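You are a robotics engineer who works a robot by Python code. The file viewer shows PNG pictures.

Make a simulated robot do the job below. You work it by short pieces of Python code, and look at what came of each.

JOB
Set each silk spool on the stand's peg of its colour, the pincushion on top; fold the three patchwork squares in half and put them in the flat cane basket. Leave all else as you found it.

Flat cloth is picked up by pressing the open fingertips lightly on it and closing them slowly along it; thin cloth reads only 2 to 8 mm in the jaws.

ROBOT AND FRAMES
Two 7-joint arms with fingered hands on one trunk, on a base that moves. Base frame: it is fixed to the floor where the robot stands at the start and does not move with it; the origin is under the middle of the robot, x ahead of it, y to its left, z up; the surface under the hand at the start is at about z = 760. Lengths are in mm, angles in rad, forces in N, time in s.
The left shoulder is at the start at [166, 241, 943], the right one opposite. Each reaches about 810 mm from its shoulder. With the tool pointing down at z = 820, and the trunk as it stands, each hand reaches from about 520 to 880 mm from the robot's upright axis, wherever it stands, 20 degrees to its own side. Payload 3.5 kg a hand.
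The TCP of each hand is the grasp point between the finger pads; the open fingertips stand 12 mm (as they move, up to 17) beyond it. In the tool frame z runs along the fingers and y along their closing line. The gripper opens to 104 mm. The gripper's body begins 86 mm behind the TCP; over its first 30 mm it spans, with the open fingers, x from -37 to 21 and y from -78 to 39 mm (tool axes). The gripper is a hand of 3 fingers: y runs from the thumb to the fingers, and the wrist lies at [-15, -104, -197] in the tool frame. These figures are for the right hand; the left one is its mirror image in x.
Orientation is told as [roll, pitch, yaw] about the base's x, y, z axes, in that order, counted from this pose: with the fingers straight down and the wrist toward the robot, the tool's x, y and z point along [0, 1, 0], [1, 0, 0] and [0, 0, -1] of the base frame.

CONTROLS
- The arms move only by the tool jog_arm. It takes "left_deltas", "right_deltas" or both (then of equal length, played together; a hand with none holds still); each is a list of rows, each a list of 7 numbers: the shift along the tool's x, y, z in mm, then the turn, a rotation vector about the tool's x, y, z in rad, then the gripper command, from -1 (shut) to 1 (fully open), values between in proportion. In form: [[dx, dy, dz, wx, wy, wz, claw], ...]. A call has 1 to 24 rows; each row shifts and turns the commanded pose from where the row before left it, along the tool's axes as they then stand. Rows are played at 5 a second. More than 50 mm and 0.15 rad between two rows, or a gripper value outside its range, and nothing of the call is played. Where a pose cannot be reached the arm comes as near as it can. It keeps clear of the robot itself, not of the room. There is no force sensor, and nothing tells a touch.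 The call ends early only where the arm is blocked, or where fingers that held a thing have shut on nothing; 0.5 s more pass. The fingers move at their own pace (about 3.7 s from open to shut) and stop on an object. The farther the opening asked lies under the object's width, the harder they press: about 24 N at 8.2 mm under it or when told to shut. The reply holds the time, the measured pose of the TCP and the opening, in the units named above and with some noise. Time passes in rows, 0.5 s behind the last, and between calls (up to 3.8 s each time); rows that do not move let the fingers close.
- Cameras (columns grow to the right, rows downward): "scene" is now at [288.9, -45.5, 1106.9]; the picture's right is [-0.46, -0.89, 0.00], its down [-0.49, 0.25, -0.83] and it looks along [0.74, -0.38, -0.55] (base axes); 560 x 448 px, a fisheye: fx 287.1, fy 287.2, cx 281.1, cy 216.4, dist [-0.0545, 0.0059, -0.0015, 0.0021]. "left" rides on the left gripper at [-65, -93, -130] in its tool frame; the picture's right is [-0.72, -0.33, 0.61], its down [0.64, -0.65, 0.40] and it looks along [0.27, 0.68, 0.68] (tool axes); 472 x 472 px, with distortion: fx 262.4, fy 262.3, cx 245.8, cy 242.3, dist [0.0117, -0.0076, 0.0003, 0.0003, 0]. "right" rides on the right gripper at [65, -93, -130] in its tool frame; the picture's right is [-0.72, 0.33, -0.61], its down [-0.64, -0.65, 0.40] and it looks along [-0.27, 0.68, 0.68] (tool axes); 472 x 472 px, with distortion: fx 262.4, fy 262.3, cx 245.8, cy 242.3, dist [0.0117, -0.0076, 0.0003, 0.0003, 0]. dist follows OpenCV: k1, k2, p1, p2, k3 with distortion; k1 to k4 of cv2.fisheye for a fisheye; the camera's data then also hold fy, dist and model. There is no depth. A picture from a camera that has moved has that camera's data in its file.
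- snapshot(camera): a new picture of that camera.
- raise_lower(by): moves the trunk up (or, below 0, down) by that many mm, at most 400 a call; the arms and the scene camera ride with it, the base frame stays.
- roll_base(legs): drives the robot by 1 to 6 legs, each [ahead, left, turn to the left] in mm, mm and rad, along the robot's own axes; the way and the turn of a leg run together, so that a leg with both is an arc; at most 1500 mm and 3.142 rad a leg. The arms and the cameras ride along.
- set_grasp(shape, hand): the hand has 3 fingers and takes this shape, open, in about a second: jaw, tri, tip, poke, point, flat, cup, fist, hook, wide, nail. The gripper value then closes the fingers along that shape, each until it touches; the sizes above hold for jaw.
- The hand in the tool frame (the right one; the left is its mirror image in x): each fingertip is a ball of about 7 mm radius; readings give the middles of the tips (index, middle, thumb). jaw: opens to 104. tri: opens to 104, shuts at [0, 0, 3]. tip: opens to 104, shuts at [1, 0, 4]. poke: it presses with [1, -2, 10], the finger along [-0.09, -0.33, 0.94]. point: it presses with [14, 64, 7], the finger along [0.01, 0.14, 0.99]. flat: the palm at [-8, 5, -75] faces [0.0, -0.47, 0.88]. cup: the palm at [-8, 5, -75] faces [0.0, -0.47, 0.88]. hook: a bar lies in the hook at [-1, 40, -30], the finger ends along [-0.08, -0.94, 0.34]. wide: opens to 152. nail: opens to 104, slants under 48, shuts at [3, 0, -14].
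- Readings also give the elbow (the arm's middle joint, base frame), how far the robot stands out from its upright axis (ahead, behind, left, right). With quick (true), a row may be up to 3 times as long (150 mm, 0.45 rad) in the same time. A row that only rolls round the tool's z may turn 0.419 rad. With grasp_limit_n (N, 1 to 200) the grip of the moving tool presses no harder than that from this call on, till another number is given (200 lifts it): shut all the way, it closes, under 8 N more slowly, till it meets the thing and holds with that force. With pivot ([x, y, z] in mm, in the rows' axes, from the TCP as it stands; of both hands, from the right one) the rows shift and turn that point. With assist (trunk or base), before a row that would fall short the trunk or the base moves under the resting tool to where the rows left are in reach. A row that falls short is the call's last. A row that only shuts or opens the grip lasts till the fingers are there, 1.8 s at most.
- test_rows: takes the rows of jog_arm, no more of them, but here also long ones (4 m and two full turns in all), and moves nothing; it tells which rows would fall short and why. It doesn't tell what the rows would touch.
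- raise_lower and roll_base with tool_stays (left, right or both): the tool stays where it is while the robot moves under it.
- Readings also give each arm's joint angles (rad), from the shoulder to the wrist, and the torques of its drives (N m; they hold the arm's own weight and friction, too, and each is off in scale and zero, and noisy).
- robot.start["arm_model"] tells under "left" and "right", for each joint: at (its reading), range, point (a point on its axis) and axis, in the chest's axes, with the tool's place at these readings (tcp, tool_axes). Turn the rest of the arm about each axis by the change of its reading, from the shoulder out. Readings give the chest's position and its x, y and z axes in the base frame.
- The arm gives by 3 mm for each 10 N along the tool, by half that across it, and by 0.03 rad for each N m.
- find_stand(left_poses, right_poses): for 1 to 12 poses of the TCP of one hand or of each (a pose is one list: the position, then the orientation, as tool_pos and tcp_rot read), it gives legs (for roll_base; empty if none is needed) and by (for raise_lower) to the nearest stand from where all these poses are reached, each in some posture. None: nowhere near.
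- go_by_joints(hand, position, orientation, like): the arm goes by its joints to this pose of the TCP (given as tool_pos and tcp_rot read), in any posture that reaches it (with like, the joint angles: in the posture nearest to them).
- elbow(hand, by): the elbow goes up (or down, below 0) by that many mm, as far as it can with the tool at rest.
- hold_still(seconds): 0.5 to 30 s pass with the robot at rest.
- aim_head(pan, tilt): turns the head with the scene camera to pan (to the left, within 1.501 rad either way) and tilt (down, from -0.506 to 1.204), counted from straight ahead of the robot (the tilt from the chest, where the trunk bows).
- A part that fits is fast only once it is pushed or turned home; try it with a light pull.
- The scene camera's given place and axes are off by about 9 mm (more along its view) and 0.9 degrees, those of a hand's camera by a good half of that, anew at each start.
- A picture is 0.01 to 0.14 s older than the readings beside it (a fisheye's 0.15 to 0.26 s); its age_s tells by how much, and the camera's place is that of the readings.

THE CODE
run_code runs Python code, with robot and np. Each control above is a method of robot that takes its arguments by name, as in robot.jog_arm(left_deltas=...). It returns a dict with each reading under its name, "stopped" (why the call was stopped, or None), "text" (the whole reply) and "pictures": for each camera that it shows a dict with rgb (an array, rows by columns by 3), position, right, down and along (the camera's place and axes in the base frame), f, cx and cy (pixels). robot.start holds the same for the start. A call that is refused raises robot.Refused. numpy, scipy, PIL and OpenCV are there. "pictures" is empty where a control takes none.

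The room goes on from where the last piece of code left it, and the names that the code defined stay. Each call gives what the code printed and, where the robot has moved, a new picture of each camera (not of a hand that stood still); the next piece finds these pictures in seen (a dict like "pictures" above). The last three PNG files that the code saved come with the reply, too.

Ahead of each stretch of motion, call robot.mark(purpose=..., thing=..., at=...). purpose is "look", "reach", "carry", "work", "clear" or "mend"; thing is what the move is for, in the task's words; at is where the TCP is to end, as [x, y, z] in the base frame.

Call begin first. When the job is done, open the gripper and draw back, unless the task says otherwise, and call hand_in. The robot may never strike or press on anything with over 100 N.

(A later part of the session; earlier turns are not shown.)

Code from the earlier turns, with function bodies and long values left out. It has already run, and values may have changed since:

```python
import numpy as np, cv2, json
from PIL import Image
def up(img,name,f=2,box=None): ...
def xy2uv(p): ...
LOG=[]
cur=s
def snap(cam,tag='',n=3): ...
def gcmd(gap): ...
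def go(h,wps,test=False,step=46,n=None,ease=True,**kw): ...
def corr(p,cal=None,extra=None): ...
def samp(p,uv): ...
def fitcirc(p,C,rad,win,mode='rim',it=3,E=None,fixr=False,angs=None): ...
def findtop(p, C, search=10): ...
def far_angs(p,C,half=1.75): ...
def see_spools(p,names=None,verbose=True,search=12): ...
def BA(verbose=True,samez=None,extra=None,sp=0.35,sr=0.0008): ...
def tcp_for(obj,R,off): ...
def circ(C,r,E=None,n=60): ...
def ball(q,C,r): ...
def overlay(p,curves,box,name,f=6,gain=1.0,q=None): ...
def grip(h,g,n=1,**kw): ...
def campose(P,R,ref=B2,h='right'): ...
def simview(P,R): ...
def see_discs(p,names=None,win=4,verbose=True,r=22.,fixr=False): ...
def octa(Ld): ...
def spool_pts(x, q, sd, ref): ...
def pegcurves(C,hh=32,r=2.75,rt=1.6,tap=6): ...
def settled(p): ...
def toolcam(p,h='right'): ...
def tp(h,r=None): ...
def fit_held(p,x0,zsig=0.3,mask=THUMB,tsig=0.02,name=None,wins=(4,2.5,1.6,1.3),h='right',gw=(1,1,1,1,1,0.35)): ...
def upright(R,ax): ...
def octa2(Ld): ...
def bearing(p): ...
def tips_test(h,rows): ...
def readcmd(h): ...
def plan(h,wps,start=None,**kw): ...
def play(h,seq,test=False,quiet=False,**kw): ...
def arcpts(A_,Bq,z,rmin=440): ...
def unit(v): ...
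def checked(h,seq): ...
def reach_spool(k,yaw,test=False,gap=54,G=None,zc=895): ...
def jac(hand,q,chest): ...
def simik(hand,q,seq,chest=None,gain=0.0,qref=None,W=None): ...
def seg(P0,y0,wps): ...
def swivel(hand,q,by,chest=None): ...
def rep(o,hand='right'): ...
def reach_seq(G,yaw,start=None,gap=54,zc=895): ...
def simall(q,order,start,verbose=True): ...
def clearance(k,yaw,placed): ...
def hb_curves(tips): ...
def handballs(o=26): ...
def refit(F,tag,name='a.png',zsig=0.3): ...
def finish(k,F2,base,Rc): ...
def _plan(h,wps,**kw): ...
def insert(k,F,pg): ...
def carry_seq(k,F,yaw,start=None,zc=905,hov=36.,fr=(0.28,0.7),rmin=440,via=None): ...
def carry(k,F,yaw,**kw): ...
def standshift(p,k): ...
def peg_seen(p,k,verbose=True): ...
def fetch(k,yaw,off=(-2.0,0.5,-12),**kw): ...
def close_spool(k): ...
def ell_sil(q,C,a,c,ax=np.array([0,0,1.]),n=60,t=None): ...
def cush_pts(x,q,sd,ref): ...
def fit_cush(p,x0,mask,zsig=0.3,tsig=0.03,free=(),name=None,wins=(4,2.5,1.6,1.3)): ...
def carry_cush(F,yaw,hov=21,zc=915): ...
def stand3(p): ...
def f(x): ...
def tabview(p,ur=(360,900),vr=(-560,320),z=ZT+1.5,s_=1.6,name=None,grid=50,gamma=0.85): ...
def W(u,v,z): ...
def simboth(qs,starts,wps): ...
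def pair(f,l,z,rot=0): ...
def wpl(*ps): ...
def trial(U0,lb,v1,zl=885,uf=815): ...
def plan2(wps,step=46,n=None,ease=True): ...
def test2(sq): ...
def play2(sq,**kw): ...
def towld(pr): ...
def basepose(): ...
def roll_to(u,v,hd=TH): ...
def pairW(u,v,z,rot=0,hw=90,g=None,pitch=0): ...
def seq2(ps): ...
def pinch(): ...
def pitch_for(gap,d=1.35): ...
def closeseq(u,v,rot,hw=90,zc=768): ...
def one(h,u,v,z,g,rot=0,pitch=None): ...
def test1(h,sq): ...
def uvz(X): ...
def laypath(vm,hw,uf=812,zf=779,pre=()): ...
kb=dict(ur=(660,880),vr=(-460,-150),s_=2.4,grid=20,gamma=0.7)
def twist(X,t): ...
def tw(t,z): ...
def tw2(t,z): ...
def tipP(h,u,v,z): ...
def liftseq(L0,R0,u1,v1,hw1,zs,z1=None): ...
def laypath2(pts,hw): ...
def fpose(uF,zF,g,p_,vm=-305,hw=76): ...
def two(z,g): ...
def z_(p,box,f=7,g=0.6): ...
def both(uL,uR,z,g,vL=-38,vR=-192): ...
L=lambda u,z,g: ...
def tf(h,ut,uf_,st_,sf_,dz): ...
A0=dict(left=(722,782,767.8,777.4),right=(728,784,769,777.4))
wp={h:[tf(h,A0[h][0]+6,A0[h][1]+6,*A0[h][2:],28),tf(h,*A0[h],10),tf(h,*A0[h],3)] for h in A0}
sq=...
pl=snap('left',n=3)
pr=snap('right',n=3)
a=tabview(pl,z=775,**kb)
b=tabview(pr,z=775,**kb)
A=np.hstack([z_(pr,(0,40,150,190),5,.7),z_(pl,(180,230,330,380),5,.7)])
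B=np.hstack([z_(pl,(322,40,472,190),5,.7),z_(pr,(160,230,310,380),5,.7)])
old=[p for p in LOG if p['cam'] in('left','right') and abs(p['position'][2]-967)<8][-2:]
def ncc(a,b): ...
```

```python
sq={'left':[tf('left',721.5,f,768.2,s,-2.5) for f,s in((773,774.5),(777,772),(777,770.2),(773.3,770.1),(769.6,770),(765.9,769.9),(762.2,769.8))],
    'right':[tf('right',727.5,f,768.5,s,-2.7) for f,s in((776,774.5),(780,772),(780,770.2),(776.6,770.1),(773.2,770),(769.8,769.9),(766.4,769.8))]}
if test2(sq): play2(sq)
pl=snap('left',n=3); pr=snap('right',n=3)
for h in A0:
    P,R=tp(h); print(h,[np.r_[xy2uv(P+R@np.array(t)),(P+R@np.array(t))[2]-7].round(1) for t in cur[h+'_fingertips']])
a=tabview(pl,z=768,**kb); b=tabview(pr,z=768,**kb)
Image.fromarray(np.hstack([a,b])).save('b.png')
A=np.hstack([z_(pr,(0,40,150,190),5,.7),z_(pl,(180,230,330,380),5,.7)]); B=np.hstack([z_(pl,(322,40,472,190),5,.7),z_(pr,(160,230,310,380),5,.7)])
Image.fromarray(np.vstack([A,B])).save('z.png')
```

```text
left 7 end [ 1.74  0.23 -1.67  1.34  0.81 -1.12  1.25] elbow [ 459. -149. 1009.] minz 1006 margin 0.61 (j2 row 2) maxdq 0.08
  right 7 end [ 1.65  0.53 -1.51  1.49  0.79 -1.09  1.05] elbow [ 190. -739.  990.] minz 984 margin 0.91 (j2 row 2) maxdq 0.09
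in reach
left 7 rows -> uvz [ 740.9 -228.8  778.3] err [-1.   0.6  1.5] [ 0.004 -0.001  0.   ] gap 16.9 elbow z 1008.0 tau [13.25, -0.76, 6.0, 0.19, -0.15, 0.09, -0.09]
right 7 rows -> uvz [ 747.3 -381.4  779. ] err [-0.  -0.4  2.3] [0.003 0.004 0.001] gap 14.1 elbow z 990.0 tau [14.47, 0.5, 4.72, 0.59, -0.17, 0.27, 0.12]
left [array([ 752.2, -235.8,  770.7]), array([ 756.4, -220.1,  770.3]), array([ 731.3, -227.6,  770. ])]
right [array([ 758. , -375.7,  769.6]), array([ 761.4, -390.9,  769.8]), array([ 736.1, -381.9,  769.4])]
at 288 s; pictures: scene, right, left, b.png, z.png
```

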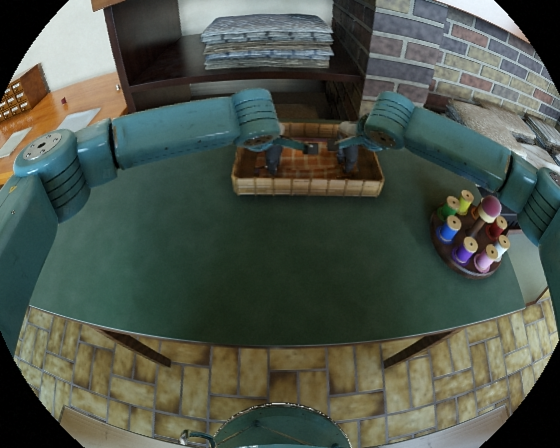

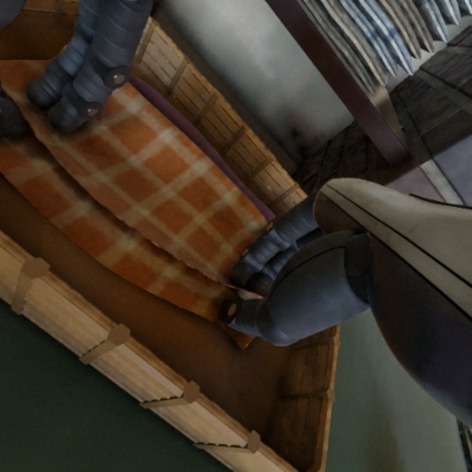

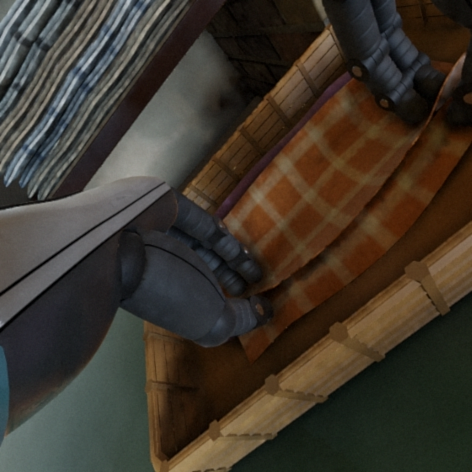

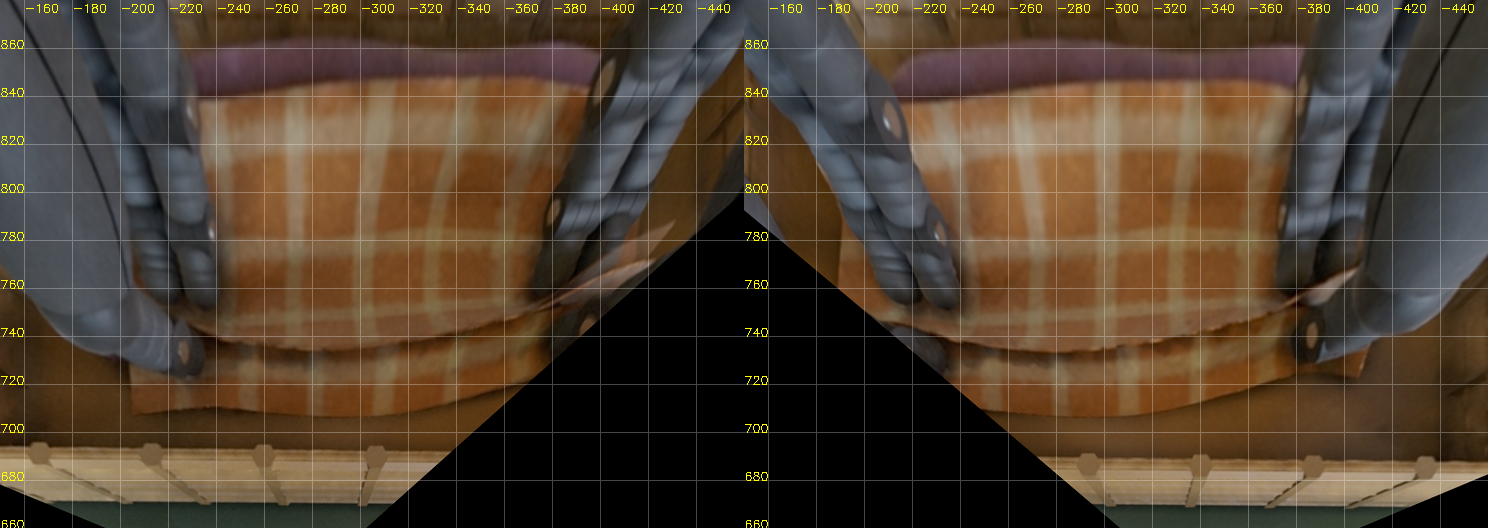

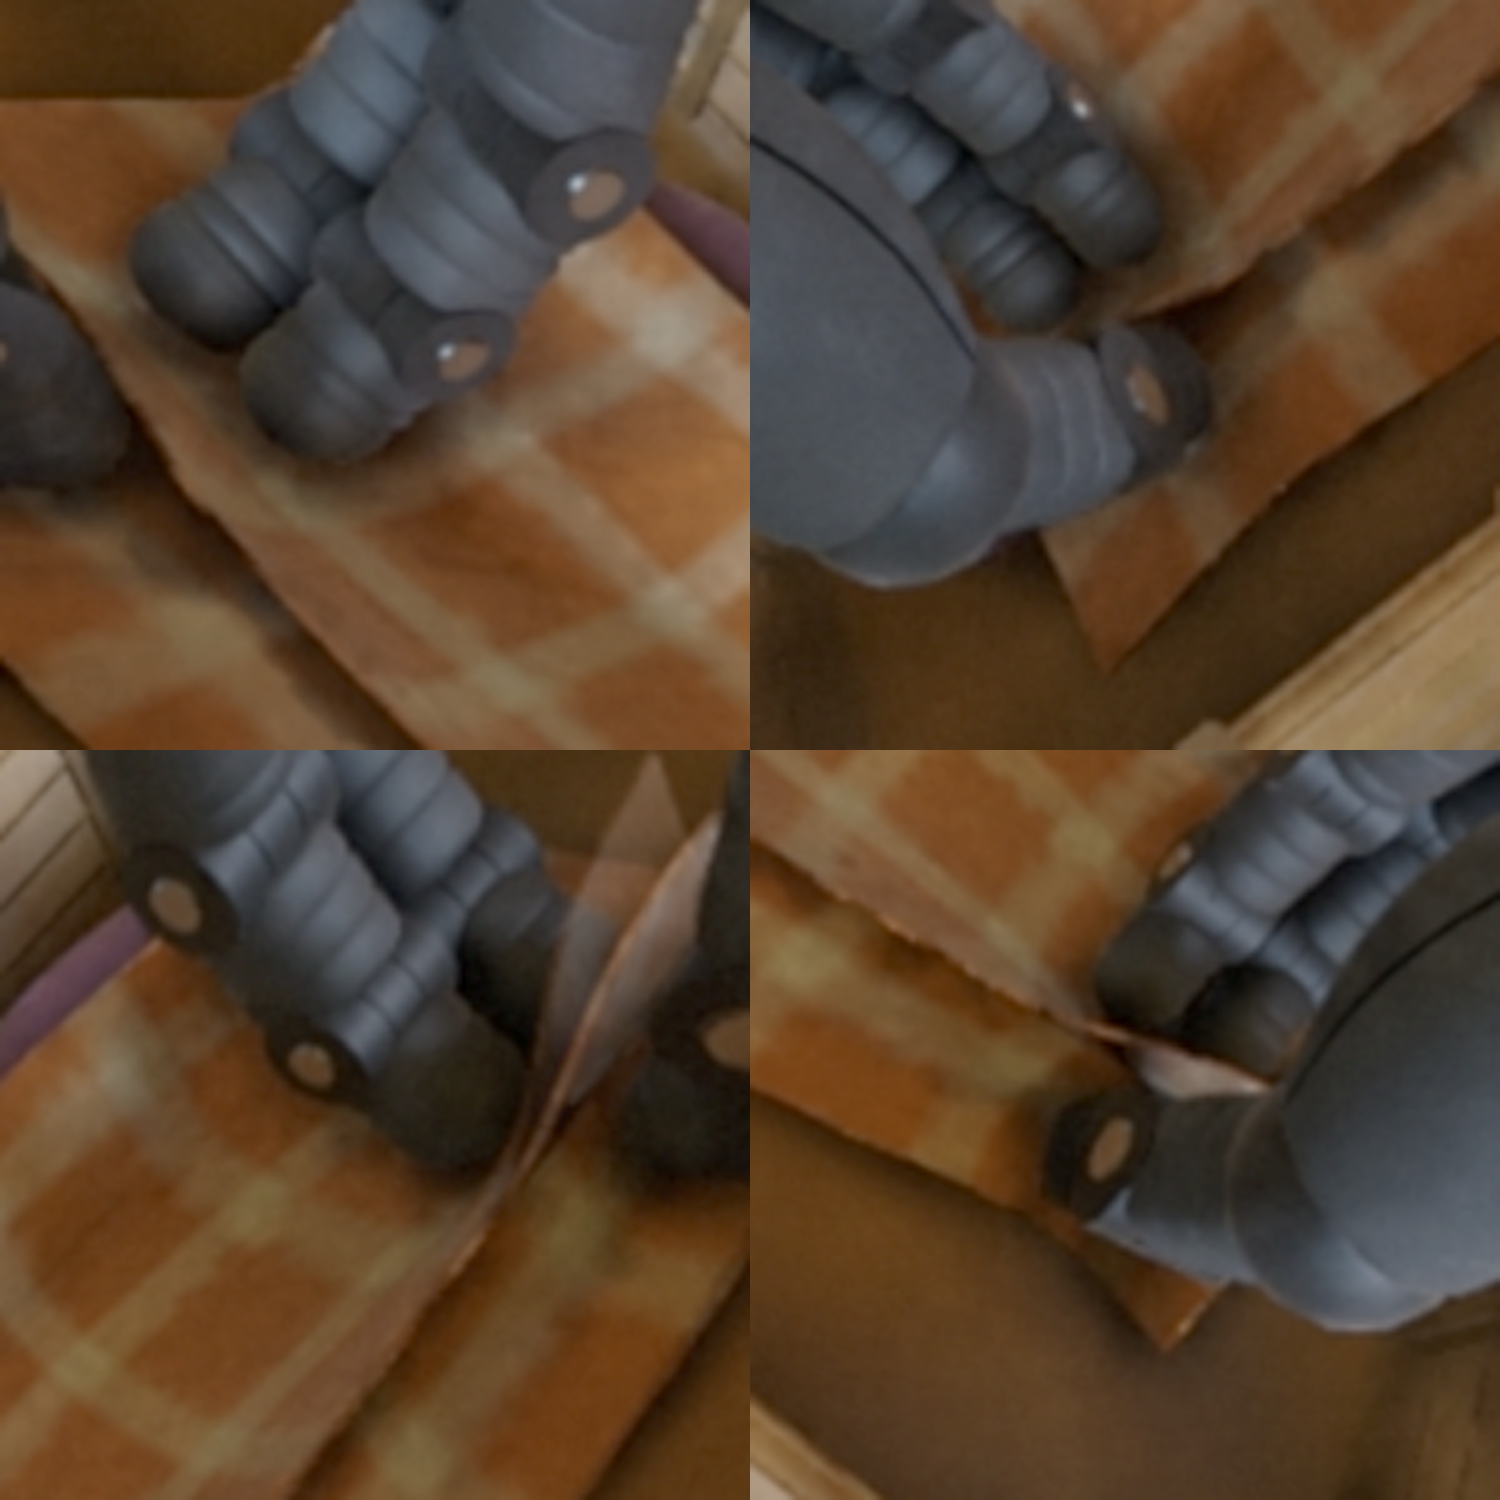

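```python
robot.mark(purpose='clear',thing='orange patchwork square',at=[float(x) for x in W(735,-305,845)])
sq={'left':[tf('left',t,f,s,770.3,dz) for t,f,s,dz in((719,756,773,-1),(715,755,776,0),(710,754,778,1),(708,754,778,7),(710,756,776,25),(712,758,772,50),(712,758,771,65))],
    'right':[tf('right',t,f,s,770,dz) for t,f,s,dz in((725,761,773,-1),(720,760,776,0),(714,759,778,1),(712,759,778,7),(712,758,776,25),(712,758,772,50),(712,758,771,65))]}
if test2(sq): play2(sq)
pl=snap('left',n=3); pr=snap('right',n=3); ps=snap('scene',n=3)
a=tabview(pl,z=768,**kb); b=tabview(pr,z=768,**kb)
Image.fromarray(np.hstack([a,b])).save('b.png')
up(ps['rgb'],'s.png',5,box=(215,100,405,220))
```

```text
left 7 end [ 1.86  0.23 -1.59  1.35  0.99 -1.25  1.15] elbow [ 461. -148. 1046.] minz 1013 margin 0.56 (j2 row 2) maxdq 0.11
  right 7 end [ 1.77  0.54 -1.46  1.53  0.97 -1.24  0.97] elbow [ 192. -743. 1026.] minz 997 margin 0.76 (j6 row 6) maxdq 0.11
in reach
left 7 rows -> uvz [ 734.2 -229.1  847.1] err [-1.1  0.4  1.2] [-0.002  0.003 -0.   ] gap 34.7 elbow z 1047.0 tau [14.5, -0.47, 7.09, -0.47, -0.3, 0.18, -0.11]
right 7 rows -> uvz [ 735.2 -381.6  847.1] err [-0.4 -0.5  1.3] [ 0.001 -0.003  0.001] gap 33.7 elbow z 1027.0 tau [16.19, 0.33, 5.5, -0.26, -0.17, 0.49, 0.03]
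at 290 s; pictures: scene, right, left, b.png, s.png
```

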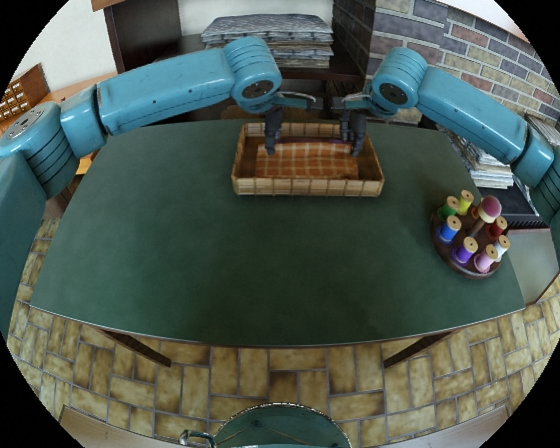

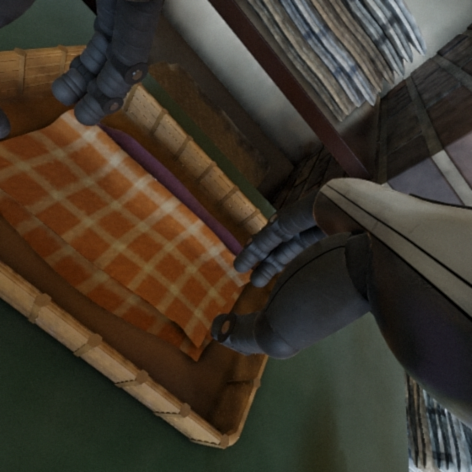

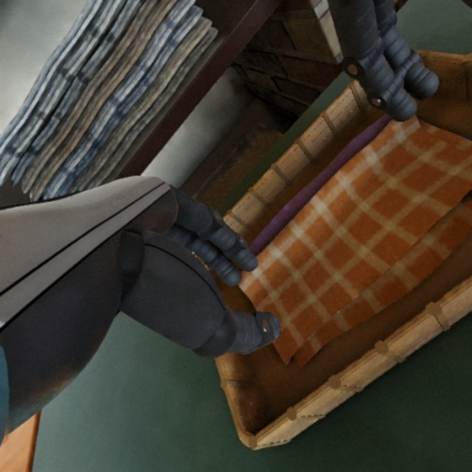

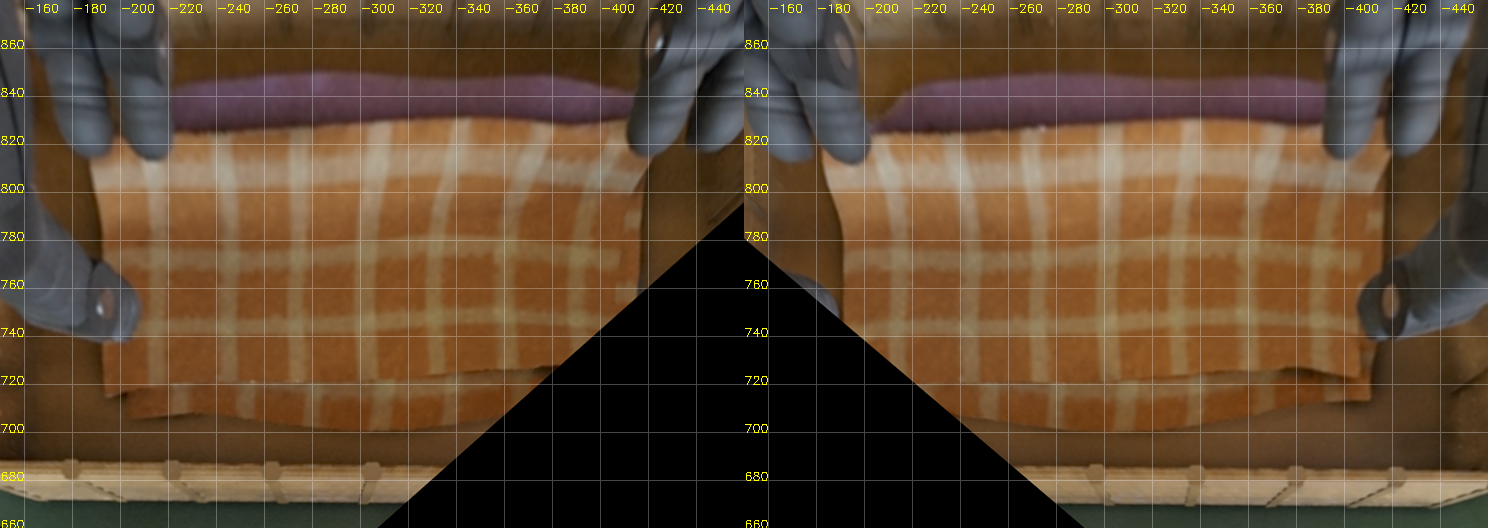

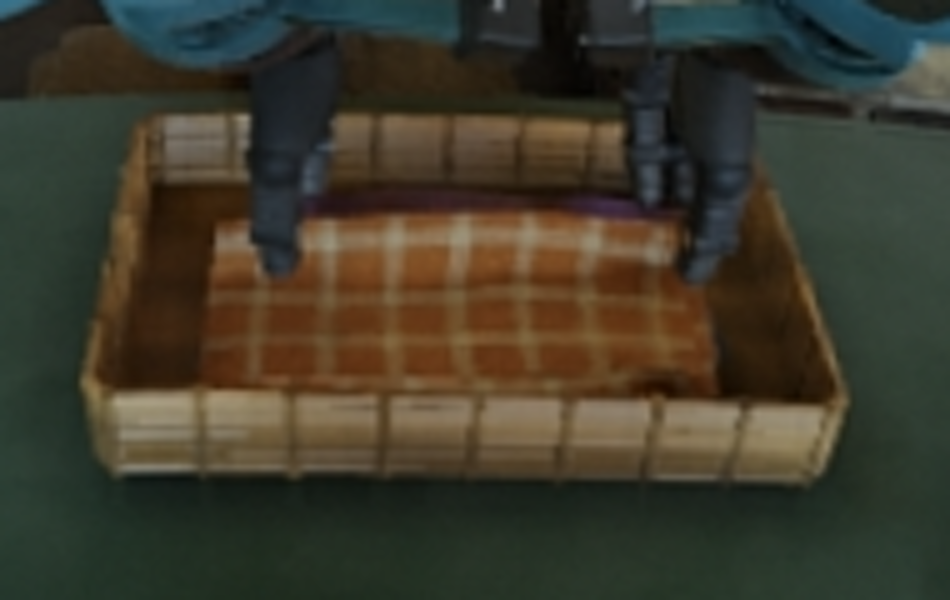

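```python
robot.mark(purpose='clear',thing='patchwork squares in the basket',at=[float(x) for x in W(575,-90,900)])
wp={'left':[one('left',690,-195,880,104,pitch=0),one('left',575,-90,905,104,pitch=0)],'right':[one('right',690,-385,880,104,pitch=0),one('right',575,-400,905,104,pitch=0)]}
sq=plan2(wp,step=32)
for h in sq: sq[h]=[(a,b,1.0) for a,b,c in sq[h]]
if test2(sq): play2(sq)
ps=snap('scene',n=5); pl=snap('left',n=3); pr=snap('right',n=3)
print(cur['left_finger_gap'],cur['right_finger_gap'])
up(ps['rgb'],'s.png',2)
up(ps['rgb'],'s2.png',8,box=(420,175,530,290))
Image.fromarray(np.hstack([pl['rgb'],pr['rgb']])).resize((1700,850),Image.BICUBIC).save('h.png')
```

```text
left 9 end [ 1.99  0.87 -1.5   2.26  1.12 -1.49  1.33] elbow [ 446.   40. 1077.] minz 1052 margin 0.25 (j4 row 8) maxdq 0.13
  right 9 end [ 1.88  0.82 -1.38  2.25  1.08 -1.56  1.31] elbow [ 122. -793. 1056.] minz 1031 margin 0.27 (j4 row 8) maxdq 0.10
in reach
left 9 rows -> uvz [573.6 -89.9 905.3] err [-1.3  0.6  0.3] [-0.001 -0.002 -0.   ] gap 97.7 elbow z 1078.0 tau [9.31, -1.03, 6.43, -1.35, -0.4, 0.08, -0.12]
right 9 rows -> uvz [ 574.3 -400.4  906.1] err [-0.9 -0.1  1.1] [ 0.001 -0.002  0.001] gap 95.1 elbow z 1055.0 tau [12.07, -0.07, 4.92, -1.53, -0.29, 0.19, 0.04]
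97.7 95.1
at 299 s; pictures: scene, right, left, s.png, s2.png, h.png
```

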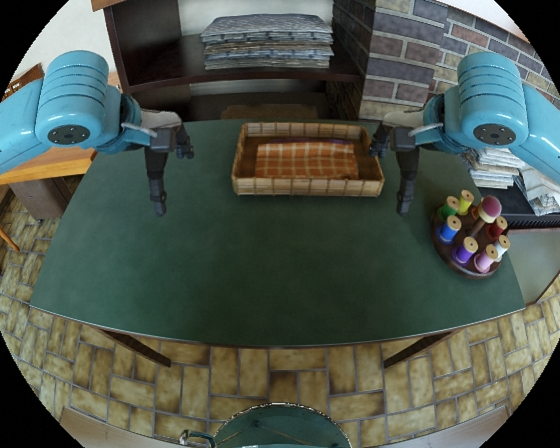

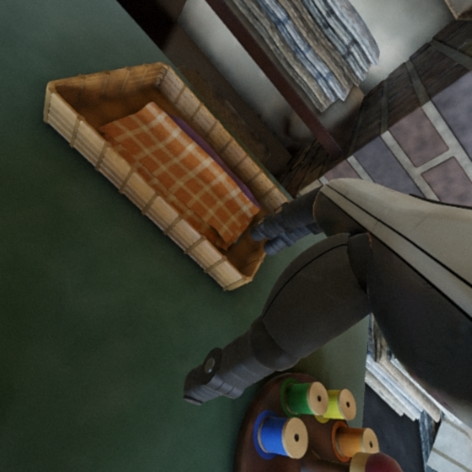

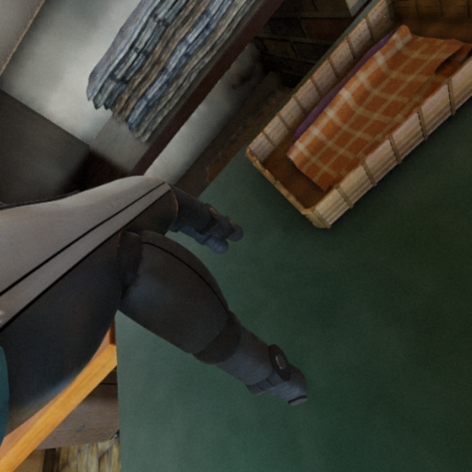

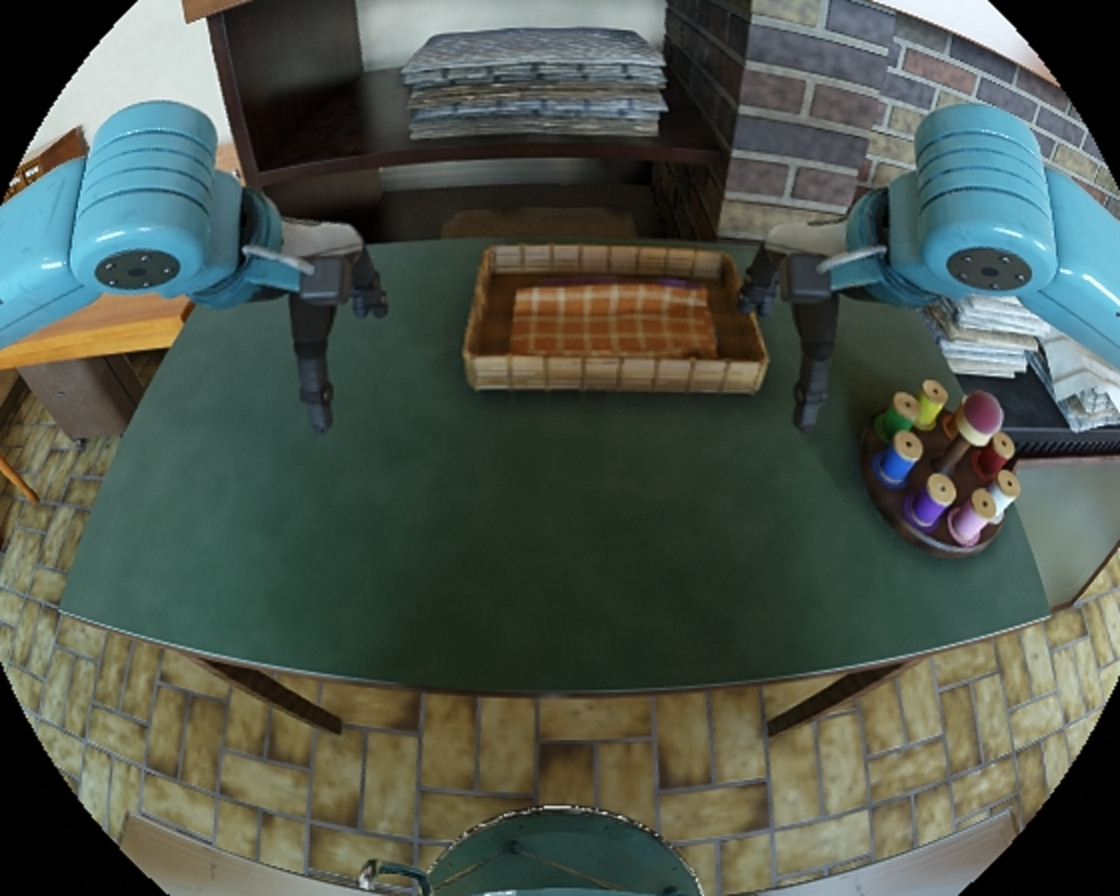

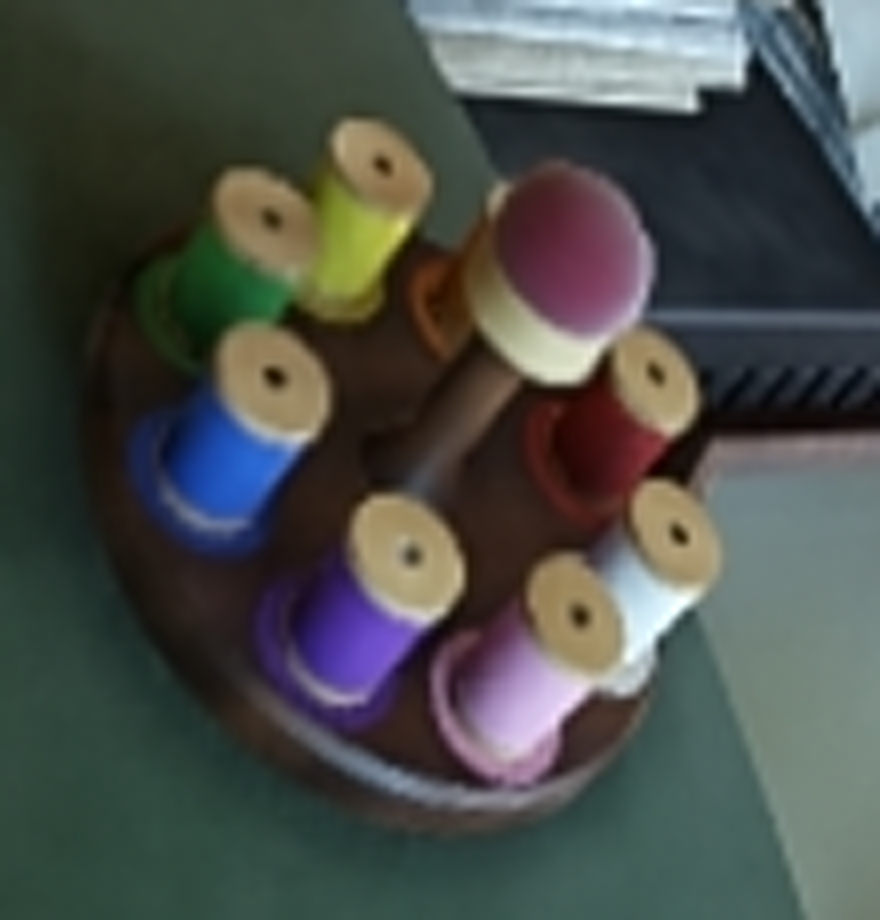

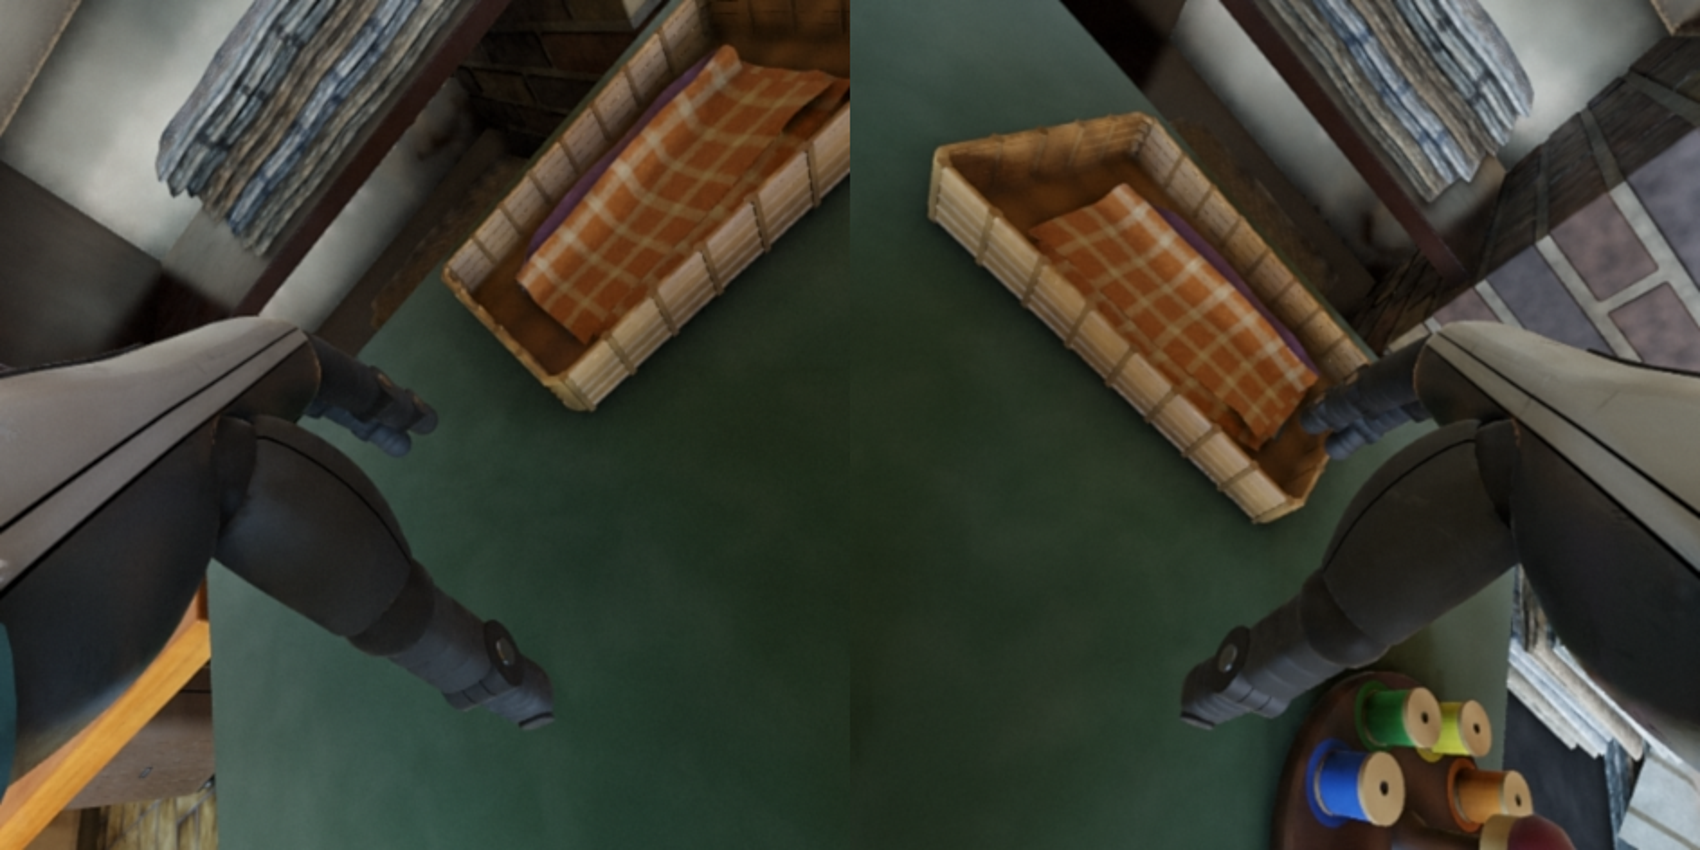

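Request:
hand_in()

```text
Handed in.
```

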